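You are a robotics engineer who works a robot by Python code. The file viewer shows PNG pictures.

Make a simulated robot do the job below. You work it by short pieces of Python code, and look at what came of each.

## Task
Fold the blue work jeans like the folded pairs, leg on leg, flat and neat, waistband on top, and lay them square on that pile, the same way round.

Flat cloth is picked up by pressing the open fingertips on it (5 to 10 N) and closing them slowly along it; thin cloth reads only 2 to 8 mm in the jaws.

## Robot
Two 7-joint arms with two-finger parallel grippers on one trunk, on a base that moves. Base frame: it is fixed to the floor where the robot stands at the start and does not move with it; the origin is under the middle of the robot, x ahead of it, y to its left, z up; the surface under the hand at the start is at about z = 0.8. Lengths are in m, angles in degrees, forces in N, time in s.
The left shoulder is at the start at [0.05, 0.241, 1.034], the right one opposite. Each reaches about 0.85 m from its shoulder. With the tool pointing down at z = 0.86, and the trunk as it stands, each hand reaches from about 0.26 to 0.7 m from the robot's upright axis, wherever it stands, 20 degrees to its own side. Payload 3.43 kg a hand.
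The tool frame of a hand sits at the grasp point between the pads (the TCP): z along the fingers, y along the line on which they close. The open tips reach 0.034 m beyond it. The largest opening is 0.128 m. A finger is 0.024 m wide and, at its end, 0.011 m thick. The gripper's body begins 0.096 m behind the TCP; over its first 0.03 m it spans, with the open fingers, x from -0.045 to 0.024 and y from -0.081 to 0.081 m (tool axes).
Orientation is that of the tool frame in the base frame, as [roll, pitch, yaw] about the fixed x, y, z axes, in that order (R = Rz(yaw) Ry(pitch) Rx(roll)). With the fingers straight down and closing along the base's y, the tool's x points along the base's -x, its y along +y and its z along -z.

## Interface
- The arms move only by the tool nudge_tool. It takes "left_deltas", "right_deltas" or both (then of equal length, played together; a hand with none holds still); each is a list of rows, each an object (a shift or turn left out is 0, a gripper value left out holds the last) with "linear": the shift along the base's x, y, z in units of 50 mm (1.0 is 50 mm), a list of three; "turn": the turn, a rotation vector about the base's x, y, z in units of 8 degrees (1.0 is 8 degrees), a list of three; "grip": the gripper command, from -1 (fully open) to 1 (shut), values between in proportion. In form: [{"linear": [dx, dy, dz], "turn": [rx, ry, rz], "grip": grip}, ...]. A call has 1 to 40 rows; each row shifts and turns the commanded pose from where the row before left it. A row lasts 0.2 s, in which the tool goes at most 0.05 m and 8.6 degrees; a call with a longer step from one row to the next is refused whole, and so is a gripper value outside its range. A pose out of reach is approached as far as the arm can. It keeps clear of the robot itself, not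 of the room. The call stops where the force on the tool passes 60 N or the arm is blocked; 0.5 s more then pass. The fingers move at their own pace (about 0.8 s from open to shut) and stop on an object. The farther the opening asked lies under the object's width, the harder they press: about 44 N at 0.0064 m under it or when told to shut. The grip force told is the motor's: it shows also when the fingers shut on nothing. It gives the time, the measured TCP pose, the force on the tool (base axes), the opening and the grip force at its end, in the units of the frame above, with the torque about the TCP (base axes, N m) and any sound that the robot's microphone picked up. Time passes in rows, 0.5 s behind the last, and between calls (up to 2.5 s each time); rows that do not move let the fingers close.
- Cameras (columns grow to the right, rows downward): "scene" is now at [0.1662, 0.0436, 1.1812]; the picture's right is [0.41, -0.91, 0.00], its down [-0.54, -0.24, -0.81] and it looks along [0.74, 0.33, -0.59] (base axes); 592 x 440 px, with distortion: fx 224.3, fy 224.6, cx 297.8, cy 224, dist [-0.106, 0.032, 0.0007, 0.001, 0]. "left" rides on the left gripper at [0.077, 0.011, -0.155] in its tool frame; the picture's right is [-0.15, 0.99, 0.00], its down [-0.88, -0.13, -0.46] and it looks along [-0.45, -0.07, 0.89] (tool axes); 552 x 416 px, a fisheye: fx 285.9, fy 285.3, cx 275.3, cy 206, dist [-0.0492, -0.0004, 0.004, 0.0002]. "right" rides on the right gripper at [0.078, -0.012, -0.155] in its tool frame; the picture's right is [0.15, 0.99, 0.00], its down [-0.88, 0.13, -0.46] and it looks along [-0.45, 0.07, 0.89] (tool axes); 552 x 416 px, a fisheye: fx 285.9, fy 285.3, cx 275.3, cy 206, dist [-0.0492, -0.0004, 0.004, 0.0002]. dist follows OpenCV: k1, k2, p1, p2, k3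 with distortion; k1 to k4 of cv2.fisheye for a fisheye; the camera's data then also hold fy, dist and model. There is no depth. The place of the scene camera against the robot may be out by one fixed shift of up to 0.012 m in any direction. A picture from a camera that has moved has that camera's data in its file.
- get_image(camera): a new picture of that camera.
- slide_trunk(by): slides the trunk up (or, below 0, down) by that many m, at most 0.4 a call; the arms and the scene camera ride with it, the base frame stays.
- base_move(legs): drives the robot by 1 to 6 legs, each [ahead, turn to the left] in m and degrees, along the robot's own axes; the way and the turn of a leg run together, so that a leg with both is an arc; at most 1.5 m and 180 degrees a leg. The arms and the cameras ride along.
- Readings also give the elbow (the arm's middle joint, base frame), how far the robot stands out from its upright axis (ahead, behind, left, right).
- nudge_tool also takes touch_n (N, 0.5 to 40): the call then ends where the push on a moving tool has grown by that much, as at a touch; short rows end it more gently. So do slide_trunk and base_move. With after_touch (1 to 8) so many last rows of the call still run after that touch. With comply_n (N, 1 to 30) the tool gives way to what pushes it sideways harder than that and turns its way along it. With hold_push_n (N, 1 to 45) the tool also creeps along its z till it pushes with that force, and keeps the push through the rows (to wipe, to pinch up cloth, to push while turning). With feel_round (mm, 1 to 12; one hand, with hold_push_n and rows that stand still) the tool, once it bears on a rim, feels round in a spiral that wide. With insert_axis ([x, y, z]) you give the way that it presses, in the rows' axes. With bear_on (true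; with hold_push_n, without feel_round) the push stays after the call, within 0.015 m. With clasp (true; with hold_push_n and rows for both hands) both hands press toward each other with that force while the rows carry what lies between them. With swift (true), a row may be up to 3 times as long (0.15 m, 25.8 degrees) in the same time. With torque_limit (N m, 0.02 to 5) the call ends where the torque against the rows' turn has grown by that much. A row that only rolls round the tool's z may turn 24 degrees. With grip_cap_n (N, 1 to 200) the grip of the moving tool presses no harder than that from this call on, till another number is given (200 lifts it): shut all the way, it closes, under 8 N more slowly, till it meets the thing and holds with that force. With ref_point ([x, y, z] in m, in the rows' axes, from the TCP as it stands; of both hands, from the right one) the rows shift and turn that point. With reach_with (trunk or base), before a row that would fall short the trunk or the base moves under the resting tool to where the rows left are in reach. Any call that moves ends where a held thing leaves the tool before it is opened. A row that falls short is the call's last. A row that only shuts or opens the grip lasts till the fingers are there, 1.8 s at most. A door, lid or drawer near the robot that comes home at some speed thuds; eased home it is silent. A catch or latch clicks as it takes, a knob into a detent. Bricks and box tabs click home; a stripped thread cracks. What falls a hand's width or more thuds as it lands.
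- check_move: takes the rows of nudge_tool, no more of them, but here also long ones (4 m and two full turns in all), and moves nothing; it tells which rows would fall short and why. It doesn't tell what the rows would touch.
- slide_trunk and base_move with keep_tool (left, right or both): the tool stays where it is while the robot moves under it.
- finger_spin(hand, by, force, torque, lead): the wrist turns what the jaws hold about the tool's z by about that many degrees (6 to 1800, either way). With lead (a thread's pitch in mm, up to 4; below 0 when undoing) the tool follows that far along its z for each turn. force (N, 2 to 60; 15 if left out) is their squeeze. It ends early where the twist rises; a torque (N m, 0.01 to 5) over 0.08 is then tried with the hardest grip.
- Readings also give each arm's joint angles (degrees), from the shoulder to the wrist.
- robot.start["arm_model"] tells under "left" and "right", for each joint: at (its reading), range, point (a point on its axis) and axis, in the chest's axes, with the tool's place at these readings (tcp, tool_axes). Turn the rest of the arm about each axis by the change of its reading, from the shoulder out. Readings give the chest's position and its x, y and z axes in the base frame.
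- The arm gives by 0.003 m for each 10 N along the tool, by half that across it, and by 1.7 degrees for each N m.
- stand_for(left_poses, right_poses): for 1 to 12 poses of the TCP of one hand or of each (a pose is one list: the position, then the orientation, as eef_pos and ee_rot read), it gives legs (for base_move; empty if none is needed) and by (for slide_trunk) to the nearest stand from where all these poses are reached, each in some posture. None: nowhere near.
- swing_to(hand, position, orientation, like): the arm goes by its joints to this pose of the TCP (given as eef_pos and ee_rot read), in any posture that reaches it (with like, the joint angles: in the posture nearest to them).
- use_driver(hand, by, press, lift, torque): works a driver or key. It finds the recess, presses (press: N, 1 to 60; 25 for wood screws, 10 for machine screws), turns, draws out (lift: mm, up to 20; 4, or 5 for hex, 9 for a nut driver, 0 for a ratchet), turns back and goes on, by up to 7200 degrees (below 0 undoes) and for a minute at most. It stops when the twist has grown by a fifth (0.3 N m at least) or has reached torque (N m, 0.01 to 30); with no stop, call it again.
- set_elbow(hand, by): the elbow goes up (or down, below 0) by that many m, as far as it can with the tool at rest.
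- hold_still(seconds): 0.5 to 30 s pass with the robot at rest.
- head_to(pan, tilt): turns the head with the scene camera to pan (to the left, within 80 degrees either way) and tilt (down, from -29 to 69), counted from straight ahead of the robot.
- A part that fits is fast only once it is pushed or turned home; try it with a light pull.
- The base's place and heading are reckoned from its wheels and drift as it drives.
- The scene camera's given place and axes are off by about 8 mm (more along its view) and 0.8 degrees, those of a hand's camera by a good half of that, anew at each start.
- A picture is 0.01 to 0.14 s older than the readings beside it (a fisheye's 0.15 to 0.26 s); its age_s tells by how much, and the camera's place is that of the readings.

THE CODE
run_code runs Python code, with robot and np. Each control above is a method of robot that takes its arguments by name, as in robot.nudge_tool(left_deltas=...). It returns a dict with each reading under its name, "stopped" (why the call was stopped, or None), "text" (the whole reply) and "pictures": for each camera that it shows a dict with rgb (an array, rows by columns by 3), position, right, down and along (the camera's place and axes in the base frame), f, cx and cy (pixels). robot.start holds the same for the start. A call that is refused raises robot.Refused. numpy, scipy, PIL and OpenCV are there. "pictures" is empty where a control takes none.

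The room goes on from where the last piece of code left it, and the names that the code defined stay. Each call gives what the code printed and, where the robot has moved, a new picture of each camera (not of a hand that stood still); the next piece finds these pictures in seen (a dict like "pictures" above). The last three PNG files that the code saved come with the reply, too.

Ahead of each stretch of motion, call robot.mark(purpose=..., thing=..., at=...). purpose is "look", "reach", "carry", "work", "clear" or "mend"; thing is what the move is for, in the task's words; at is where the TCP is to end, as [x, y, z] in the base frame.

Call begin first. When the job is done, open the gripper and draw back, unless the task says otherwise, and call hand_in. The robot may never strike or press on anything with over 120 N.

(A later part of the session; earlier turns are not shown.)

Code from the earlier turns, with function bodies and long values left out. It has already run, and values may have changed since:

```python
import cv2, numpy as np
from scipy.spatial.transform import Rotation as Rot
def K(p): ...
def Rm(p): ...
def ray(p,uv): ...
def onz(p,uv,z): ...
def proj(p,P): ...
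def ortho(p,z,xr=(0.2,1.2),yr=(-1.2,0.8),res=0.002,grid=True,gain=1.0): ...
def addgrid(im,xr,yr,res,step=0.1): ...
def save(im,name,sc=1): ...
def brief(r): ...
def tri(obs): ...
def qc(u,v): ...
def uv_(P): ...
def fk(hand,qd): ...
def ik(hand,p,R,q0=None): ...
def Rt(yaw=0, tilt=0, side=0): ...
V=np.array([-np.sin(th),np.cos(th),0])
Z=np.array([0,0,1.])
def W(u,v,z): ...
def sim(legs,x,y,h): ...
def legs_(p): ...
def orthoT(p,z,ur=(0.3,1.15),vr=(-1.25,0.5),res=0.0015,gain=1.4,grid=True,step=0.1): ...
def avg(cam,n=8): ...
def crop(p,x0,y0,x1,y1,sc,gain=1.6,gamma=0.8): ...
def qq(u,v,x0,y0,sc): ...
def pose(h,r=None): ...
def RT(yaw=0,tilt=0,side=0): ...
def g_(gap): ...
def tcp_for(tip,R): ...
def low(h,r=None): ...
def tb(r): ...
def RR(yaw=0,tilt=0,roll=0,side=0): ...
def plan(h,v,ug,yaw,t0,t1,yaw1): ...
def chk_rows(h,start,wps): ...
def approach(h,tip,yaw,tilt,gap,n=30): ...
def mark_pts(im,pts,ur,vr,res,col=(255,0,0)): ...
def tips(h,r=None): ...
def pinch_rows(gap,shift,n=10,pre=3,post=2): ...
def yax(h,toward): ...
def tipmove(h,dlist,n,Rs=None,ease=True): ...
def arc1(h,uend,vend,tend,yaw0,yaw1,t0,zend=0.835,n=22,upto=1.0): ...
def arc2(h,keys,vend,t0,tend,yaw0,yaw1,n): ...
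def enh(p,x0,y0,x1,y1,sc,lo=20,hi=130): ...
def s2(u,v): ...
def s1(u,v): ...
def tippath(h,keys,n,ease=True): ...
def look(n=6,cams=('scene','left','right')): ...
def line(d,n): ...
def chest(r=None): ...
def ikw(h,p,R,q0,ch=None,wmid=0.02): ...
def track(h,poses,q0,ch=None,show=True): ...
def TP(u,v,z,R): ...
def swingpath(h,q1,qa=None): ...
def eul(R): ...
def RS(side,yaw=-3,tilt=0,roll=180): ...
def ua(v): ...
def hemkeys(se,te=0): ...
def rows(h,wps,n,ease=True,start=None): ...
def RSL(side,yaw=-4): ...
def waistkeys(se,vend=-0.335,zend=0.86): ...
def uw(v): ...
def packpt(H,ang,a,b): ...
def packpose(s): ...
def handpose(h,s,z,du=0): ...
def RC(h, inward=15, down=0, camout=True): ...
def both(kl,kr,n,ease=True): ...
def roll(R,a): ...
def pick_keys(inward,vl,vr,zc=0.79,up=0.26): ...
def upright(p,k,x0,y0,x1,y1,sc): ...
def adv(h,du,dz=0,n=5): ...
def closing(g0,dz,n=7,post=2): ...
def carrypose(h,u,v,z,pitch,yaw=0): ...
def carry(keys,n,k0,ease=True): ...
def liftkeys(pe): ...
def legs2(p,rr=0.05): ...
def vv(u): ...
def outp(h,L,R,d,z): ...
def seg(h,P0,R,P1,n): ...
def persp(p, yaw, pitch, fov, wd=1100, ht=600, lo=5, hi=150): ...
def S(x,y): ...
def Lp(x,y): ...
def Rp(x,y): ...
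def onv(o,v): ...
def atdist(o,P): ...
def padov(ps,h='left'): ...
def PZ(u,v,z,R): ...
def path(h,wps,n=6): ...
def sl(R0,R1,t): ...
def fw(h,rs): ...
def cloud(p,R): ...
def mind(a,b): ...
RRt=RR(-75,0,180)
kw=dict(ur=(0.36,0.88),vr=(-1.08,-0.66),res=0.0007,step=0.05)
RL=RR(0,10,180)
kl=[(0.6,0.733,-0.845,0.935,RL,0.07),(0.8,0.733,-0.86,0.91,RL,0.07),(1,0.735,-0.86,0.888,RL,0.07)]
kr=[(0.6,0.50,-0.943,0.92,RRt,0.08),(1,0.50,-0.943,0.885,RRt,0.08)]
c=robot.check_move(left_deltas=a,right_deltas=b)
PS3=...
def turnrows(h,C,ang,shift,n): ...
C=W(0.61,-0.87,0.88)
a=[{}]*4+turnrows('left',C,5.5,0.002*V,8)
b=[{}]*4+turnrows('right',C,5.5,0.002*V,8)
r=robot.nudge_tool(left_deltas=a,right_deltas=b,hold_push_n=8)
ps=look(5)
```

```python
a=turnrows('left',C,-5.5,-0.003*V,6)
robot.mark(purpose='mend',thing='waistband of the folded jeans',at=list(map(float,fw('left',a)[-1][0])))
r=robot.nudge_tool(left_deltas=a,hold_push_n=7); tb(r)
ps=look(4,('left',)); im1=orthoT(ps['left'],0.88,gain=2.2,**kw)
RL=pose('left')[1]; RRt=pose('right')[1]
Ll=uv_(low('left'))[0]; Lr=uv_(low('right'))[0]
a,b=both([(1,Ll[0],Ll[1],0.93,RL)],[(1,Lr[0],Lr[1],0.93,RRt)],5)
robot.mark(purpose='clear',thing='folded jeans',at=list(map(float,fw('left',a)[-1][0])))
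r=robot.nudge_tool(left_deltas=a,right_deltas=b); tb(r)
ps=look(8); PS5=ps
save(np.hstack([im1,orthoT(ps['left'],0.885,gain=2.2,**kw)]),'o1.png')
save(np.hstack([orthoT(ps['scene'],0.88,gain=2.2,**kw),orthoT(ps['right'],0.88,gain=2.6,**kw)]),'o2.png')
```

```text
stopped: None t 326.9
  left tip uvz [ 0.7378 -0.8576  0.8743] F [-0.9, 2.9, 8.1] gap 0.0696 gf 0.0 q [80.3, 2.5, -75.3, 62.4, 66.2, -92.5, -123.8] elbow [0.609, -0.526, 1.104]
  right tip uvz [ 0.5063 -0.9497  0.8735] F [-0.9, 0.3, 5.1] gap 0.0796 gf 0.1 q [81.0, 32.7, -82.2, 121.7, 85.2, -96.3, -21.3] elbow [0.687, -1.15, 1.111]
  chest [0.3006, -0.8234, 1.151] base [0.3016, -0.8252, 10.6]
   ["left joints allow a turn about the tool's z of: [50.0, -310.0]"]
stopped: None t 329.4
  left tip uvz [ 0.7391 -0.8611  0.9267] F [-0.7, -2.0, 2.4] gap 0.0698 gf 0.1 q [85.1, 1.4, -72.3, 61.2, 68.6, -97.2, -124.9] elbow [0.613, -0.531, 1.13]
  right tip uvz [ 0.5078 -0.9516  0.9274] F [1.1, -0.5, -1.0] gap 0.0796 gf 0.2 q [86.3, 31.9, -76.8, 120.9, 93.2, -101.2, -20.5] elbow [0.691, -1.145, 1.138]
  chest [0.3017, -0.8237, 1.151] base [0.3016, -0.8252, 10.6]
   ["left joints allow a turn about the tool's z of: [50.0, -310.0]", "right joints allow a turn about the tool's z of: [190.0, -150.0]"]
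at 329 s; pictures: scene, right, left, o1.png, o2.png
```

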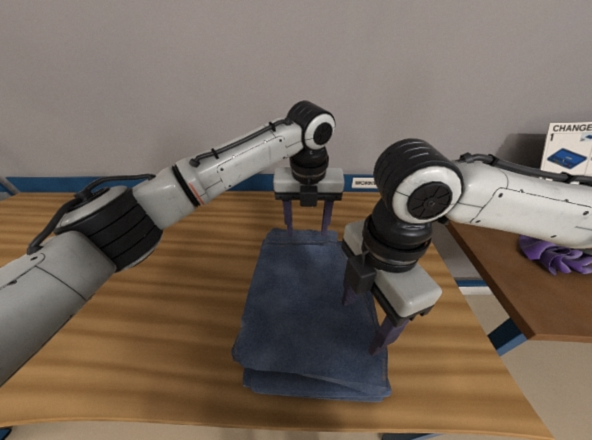

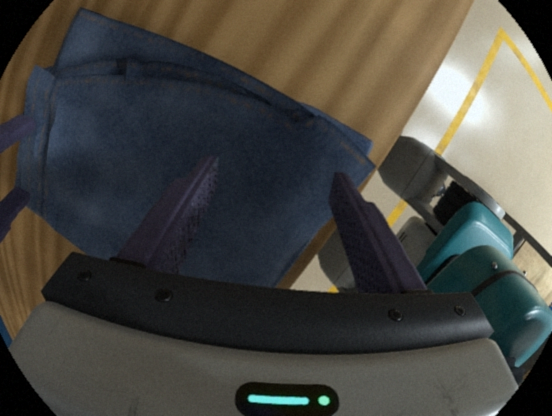

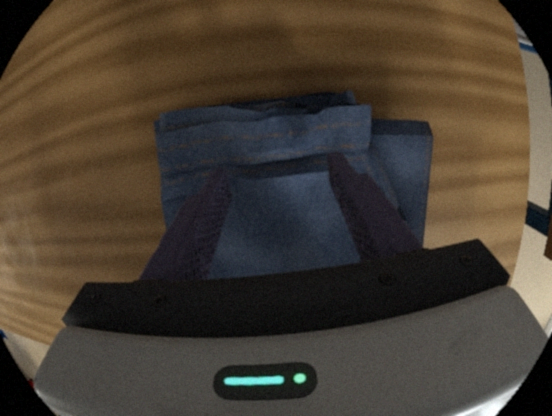

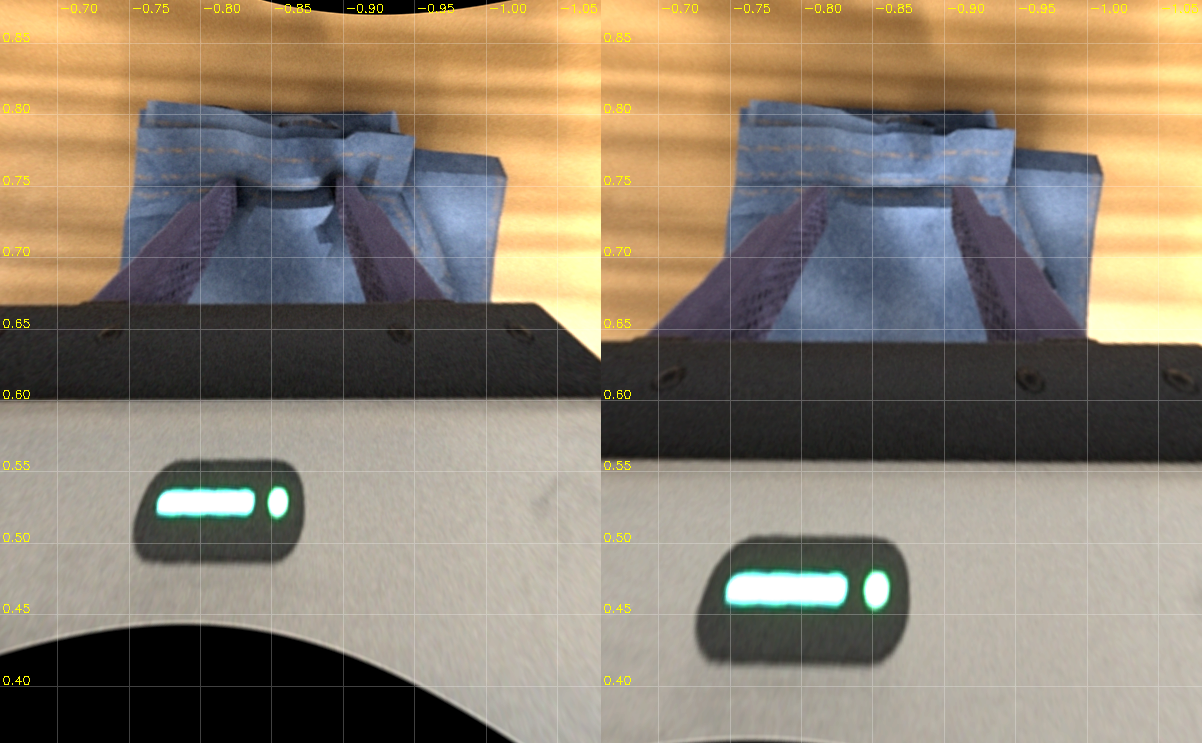

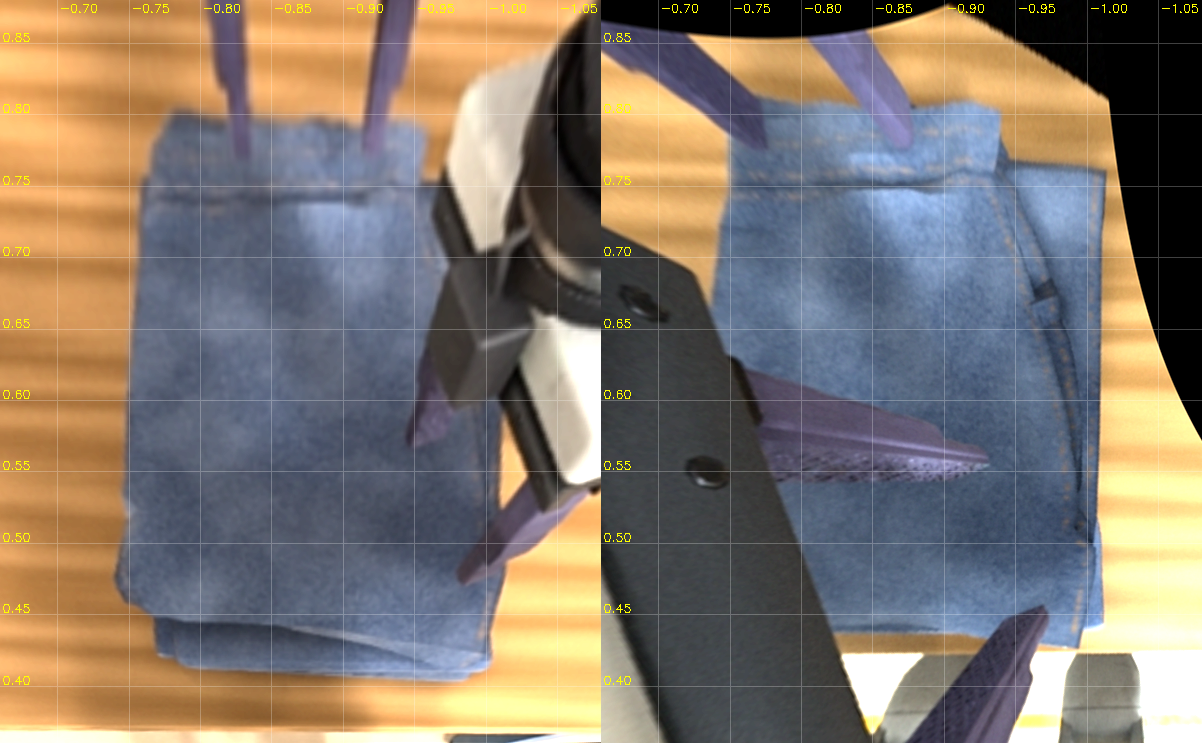

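```python
R2=RR(0,14,180)
a=tippath('left',[(0.45,0.776,-0.872,0.912,R2,0.055),(1,0.779,-0.872,0.874,R2,0.055)],7)
c=robot.check_move(left_deltas=a); print(c['text'][:200])
if 'every row' in c['text']:
    robot.mark(purpose='work',thing='press the waistband flat',at=list(map(float,TP(0.779,-0.872,0.874,R2)[0])))
    r=robot.nudge_tool(left_deltas=a+[{}]*2); tb(r)
    im1=orthoT(avg('left',3),0.88,gain=2.2,**kw)
    a=tippath('left',[(0.5,0.777,-0.868,0.92,R2),(1,0.755,-0.80,0.96,RR(0,20,180))],6)
    robot.mark(purpose='clear',thing='folded jeans',at=list(map(float,fw('left',a)[-1][0])))
    r=robot.nudge_tool(left_deltas=a); tb(r)
    ps=look(8); PS6=ps
    save(np.hstack([im1,orthoT(ps['left'],0.885,gain=2.2,**kw)]),'o1.png')
    save(np.hstack([orthoT(ps['scene'],0.885,gain=2.2,**kw),orthoT(ps['right'],0.885,gain=2.6,**kw)]),'o2.png')
```

```text
every row is in reach
stopped: None t 331.3
  left tip uvz [ 0.7788 -0.8728  0.8792] F [-2.0, -0.3, 11.7] gap 0.0548 gf 0.0 q [81.7, -3.1, -75.1, 51.2, 62.8, -87.5, -129.0] elbow [0.613, -0.556, 1.112]
  right tip uvz [ 0.5068 -0.9516  0.9277] F [1.2, -0.7, -1.0] gap 0.0796 gf 0.0 q [86.3, 31.9, -76.8, 121.0, 93.2, -101.2, -20.4] elbow [0.691, -1.145, 1.138]
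  chest [0.3009, -0.824, 1.1511] base [0.3016, -0.8252, 10.6]
   ["left joints allow a turn about the tool's z of: [40.0, -310.0]"]
stopped: None t 333.0
  left tip uvz [ 0.7548 -0.7995  0.9545] F [-1.0, -0.1, 0.7] gap 0.0548 gf 0.0 q [85.8, 15.0, -72.5, 79.0, 65.4, -95.2, -121.9] elbow [0.593, -0.46, 1.132]
  right tip uvz [ 0.5076 -0.9517  0.9276] F [1.3, -0.8, -1.0] gap 0.0796 gf 0.0 q [86.6, 31.8, -76.6, 120.9, 93.7, -101.5, -20.4] elbow [0.691, -1.145, 1.137]
  chest [0.3018, -0.8239, 1.1484] base [0.3017, -0.8253, 10.6]
   ["left joints allow a turn about the tool's z of: [50.0, -310.0]"]
at 333 s; pictures: scene, left, o1.png, o2.png
```

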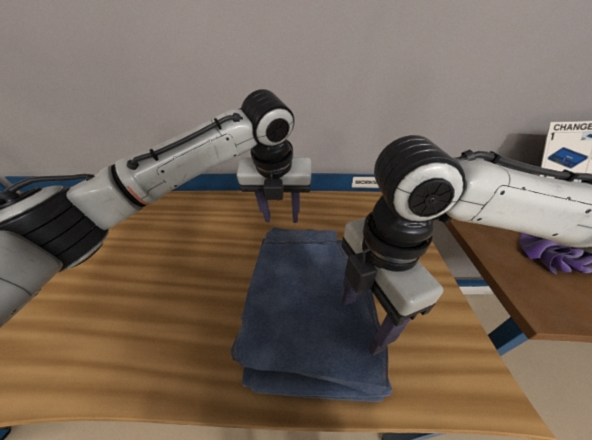

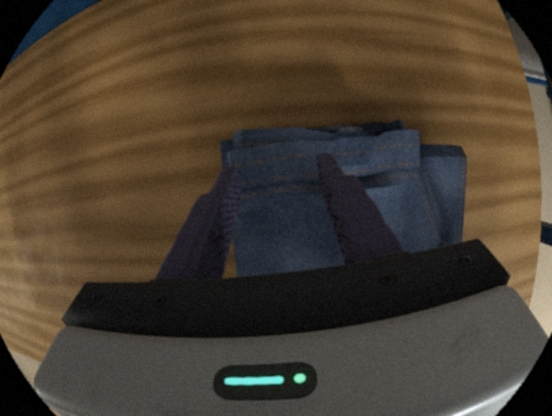

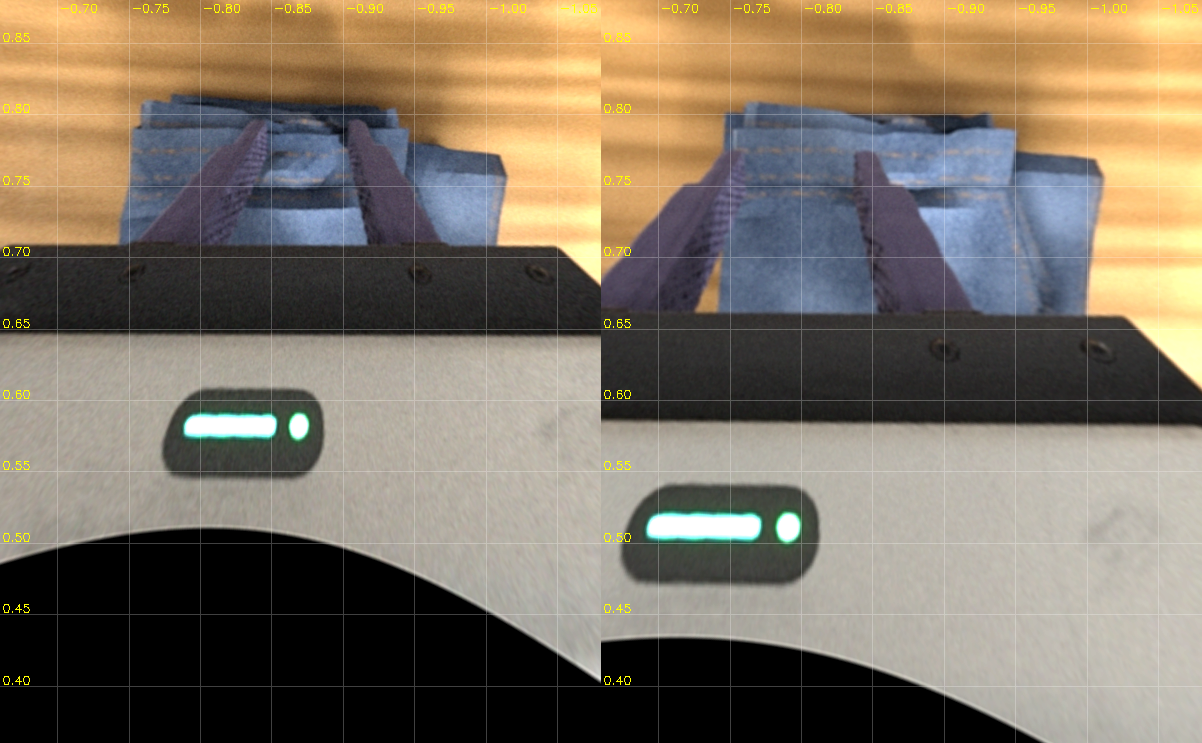

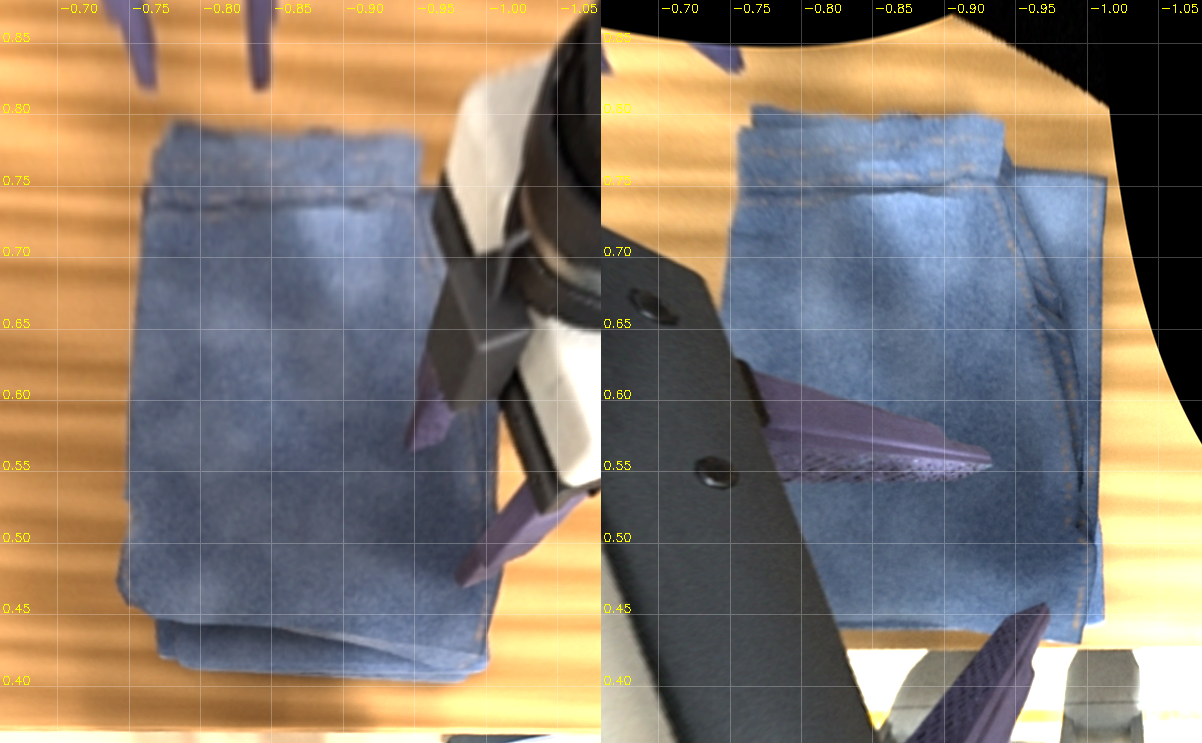

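```python
RL2=RR(35,10,180); RRt=pose('right')[1]
kl=[(0.3,0.72,-0.72,0.975,RR(8,18,180),0.08),(1,0.57,-0.58,0.985,RL2,0.128)]
kr=[(0.3,0.508,-0.98,0.96,RRt,0.09),(1,0.51,-1.13,0.985,RRt,0.128)]
a,b=both(kl,kr,10)
c=robot.check_move(left_deltas=a,right_deltas=b); print(c['text'][:200])
if 'every row' in c['text']:
    robot.mark(purpose='clear',thing='folded jeans on the pile',at=list(map(float,fw('left',a)[-1][0])))
    r=robot.nudge_tool(left_deltas=a,right_deltas=b); tb(r)
    ps=look(8); PS7=ps
    save(enh(ps['scene'],190,190,440,430,4,10,160),'s.png')
    save(enh(ps['left'],200,0,552,300,3,10,140),'l.png')
    save(orthoT(ps['scene'],0.88,gain=2.0,**kw),'o2.png')
```

```text
every row is in reach
stopped: None t 336.0
  left tip uvz [ 0.5697 -0.58    0.9857] F [-1.6, -1.1, 2.8] gap 0.128 gf 0.0 q [95.4, 58.7, -76.1, 119.1, 91.6, -105.8, -86.6] elbow [0.432, -0.294, 1.172]
  right tip uvz [ 0.5099 -1.1298  0.9851] F [0.8, -0.1, 0.1] gap 0.1256 gf 0.0 q [92.6, 65.7, -70.8, 125.4, 103.6, -106.8, -47.7] elbow [0.588, -1.295, 1.164]
  chest [0.3017, -0.8237, 1.1504] base [0.3016, -0.8252, 10.6]
   ["left joints allow a turn about the tool's z of: [80.0, -250.0]", "right joints allow a turn about the tool's z of: [220.0, -120.0]"]
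at 336 s; pictures: scene, right, left, s.png, l.png, o2.png
```

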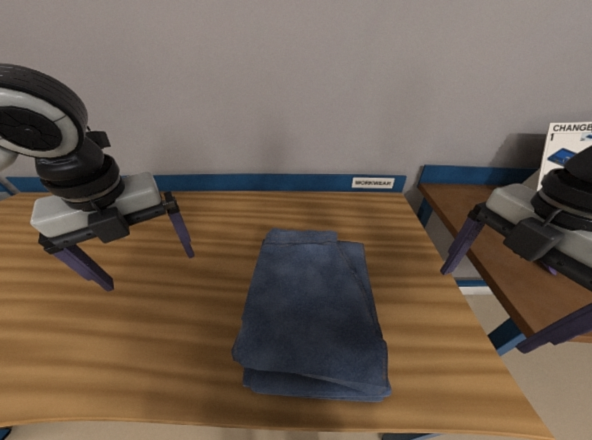

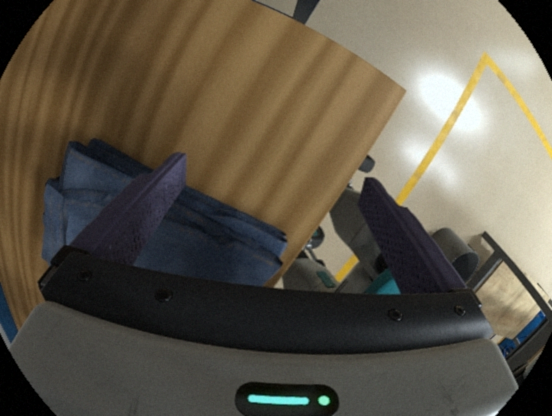

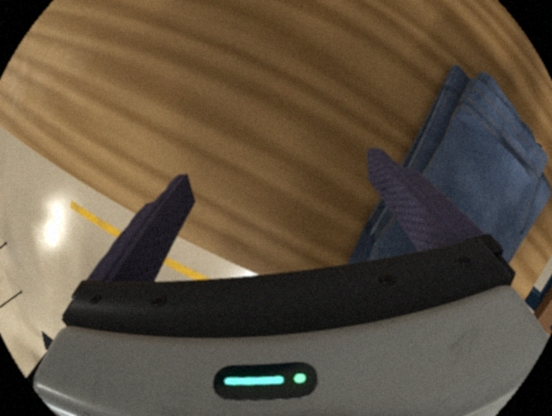

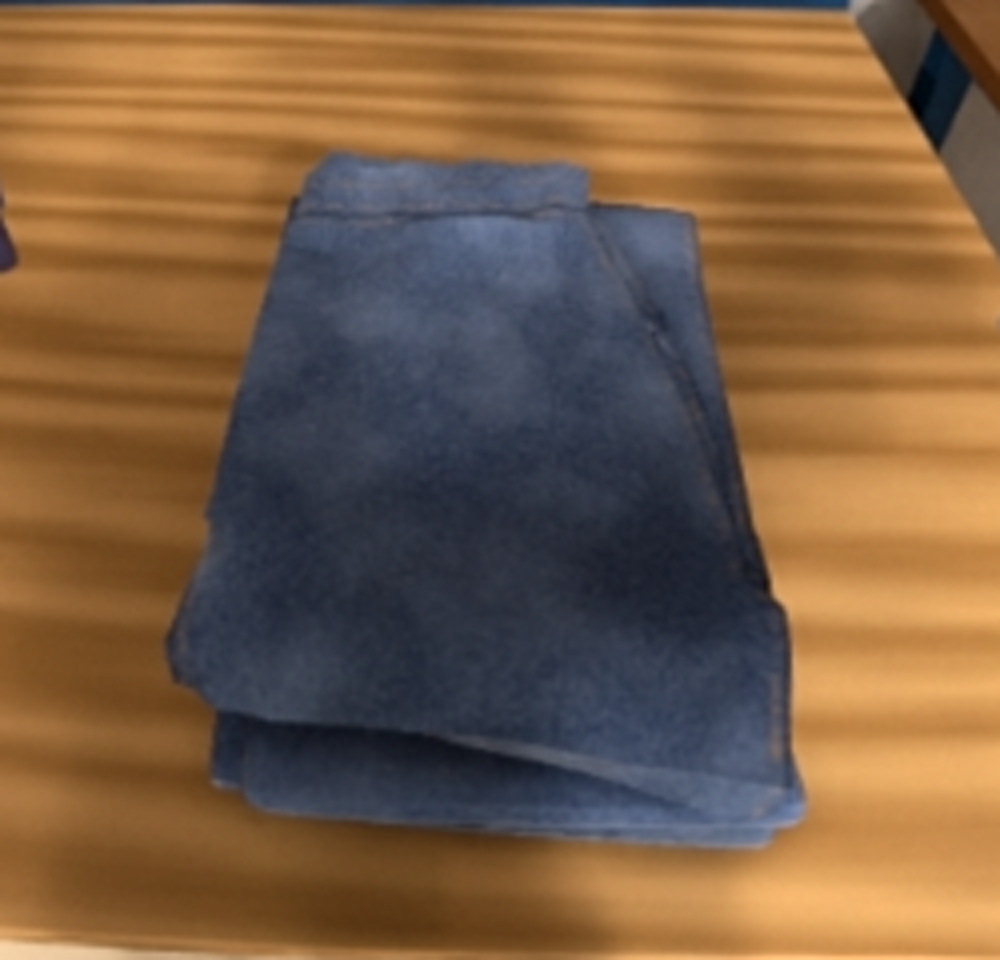

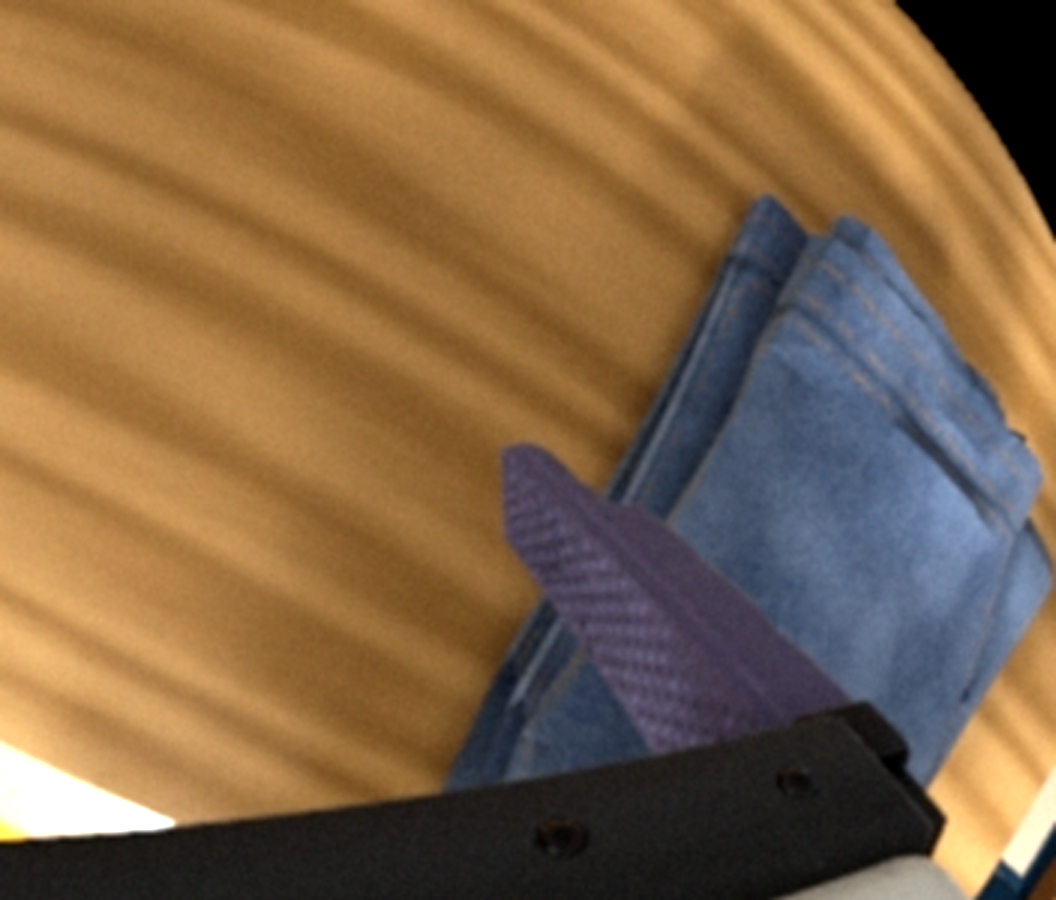

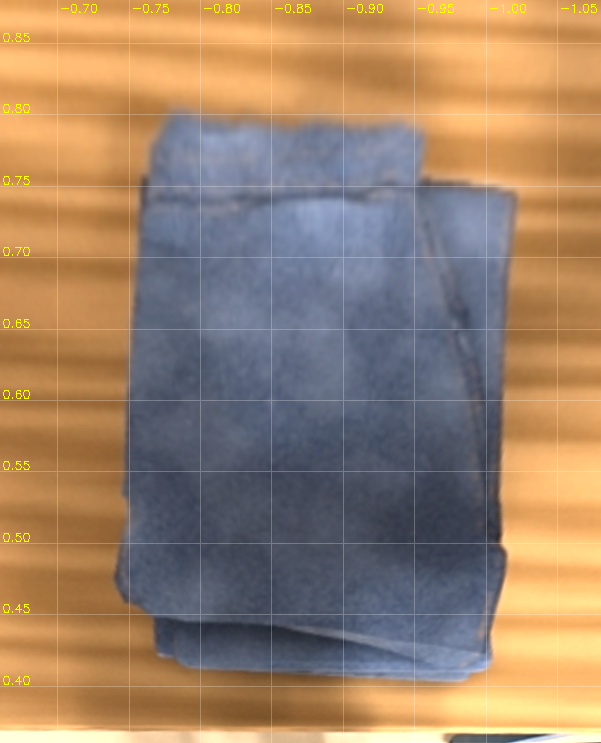

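Request:
hand_in()

```text
Handed in.
```

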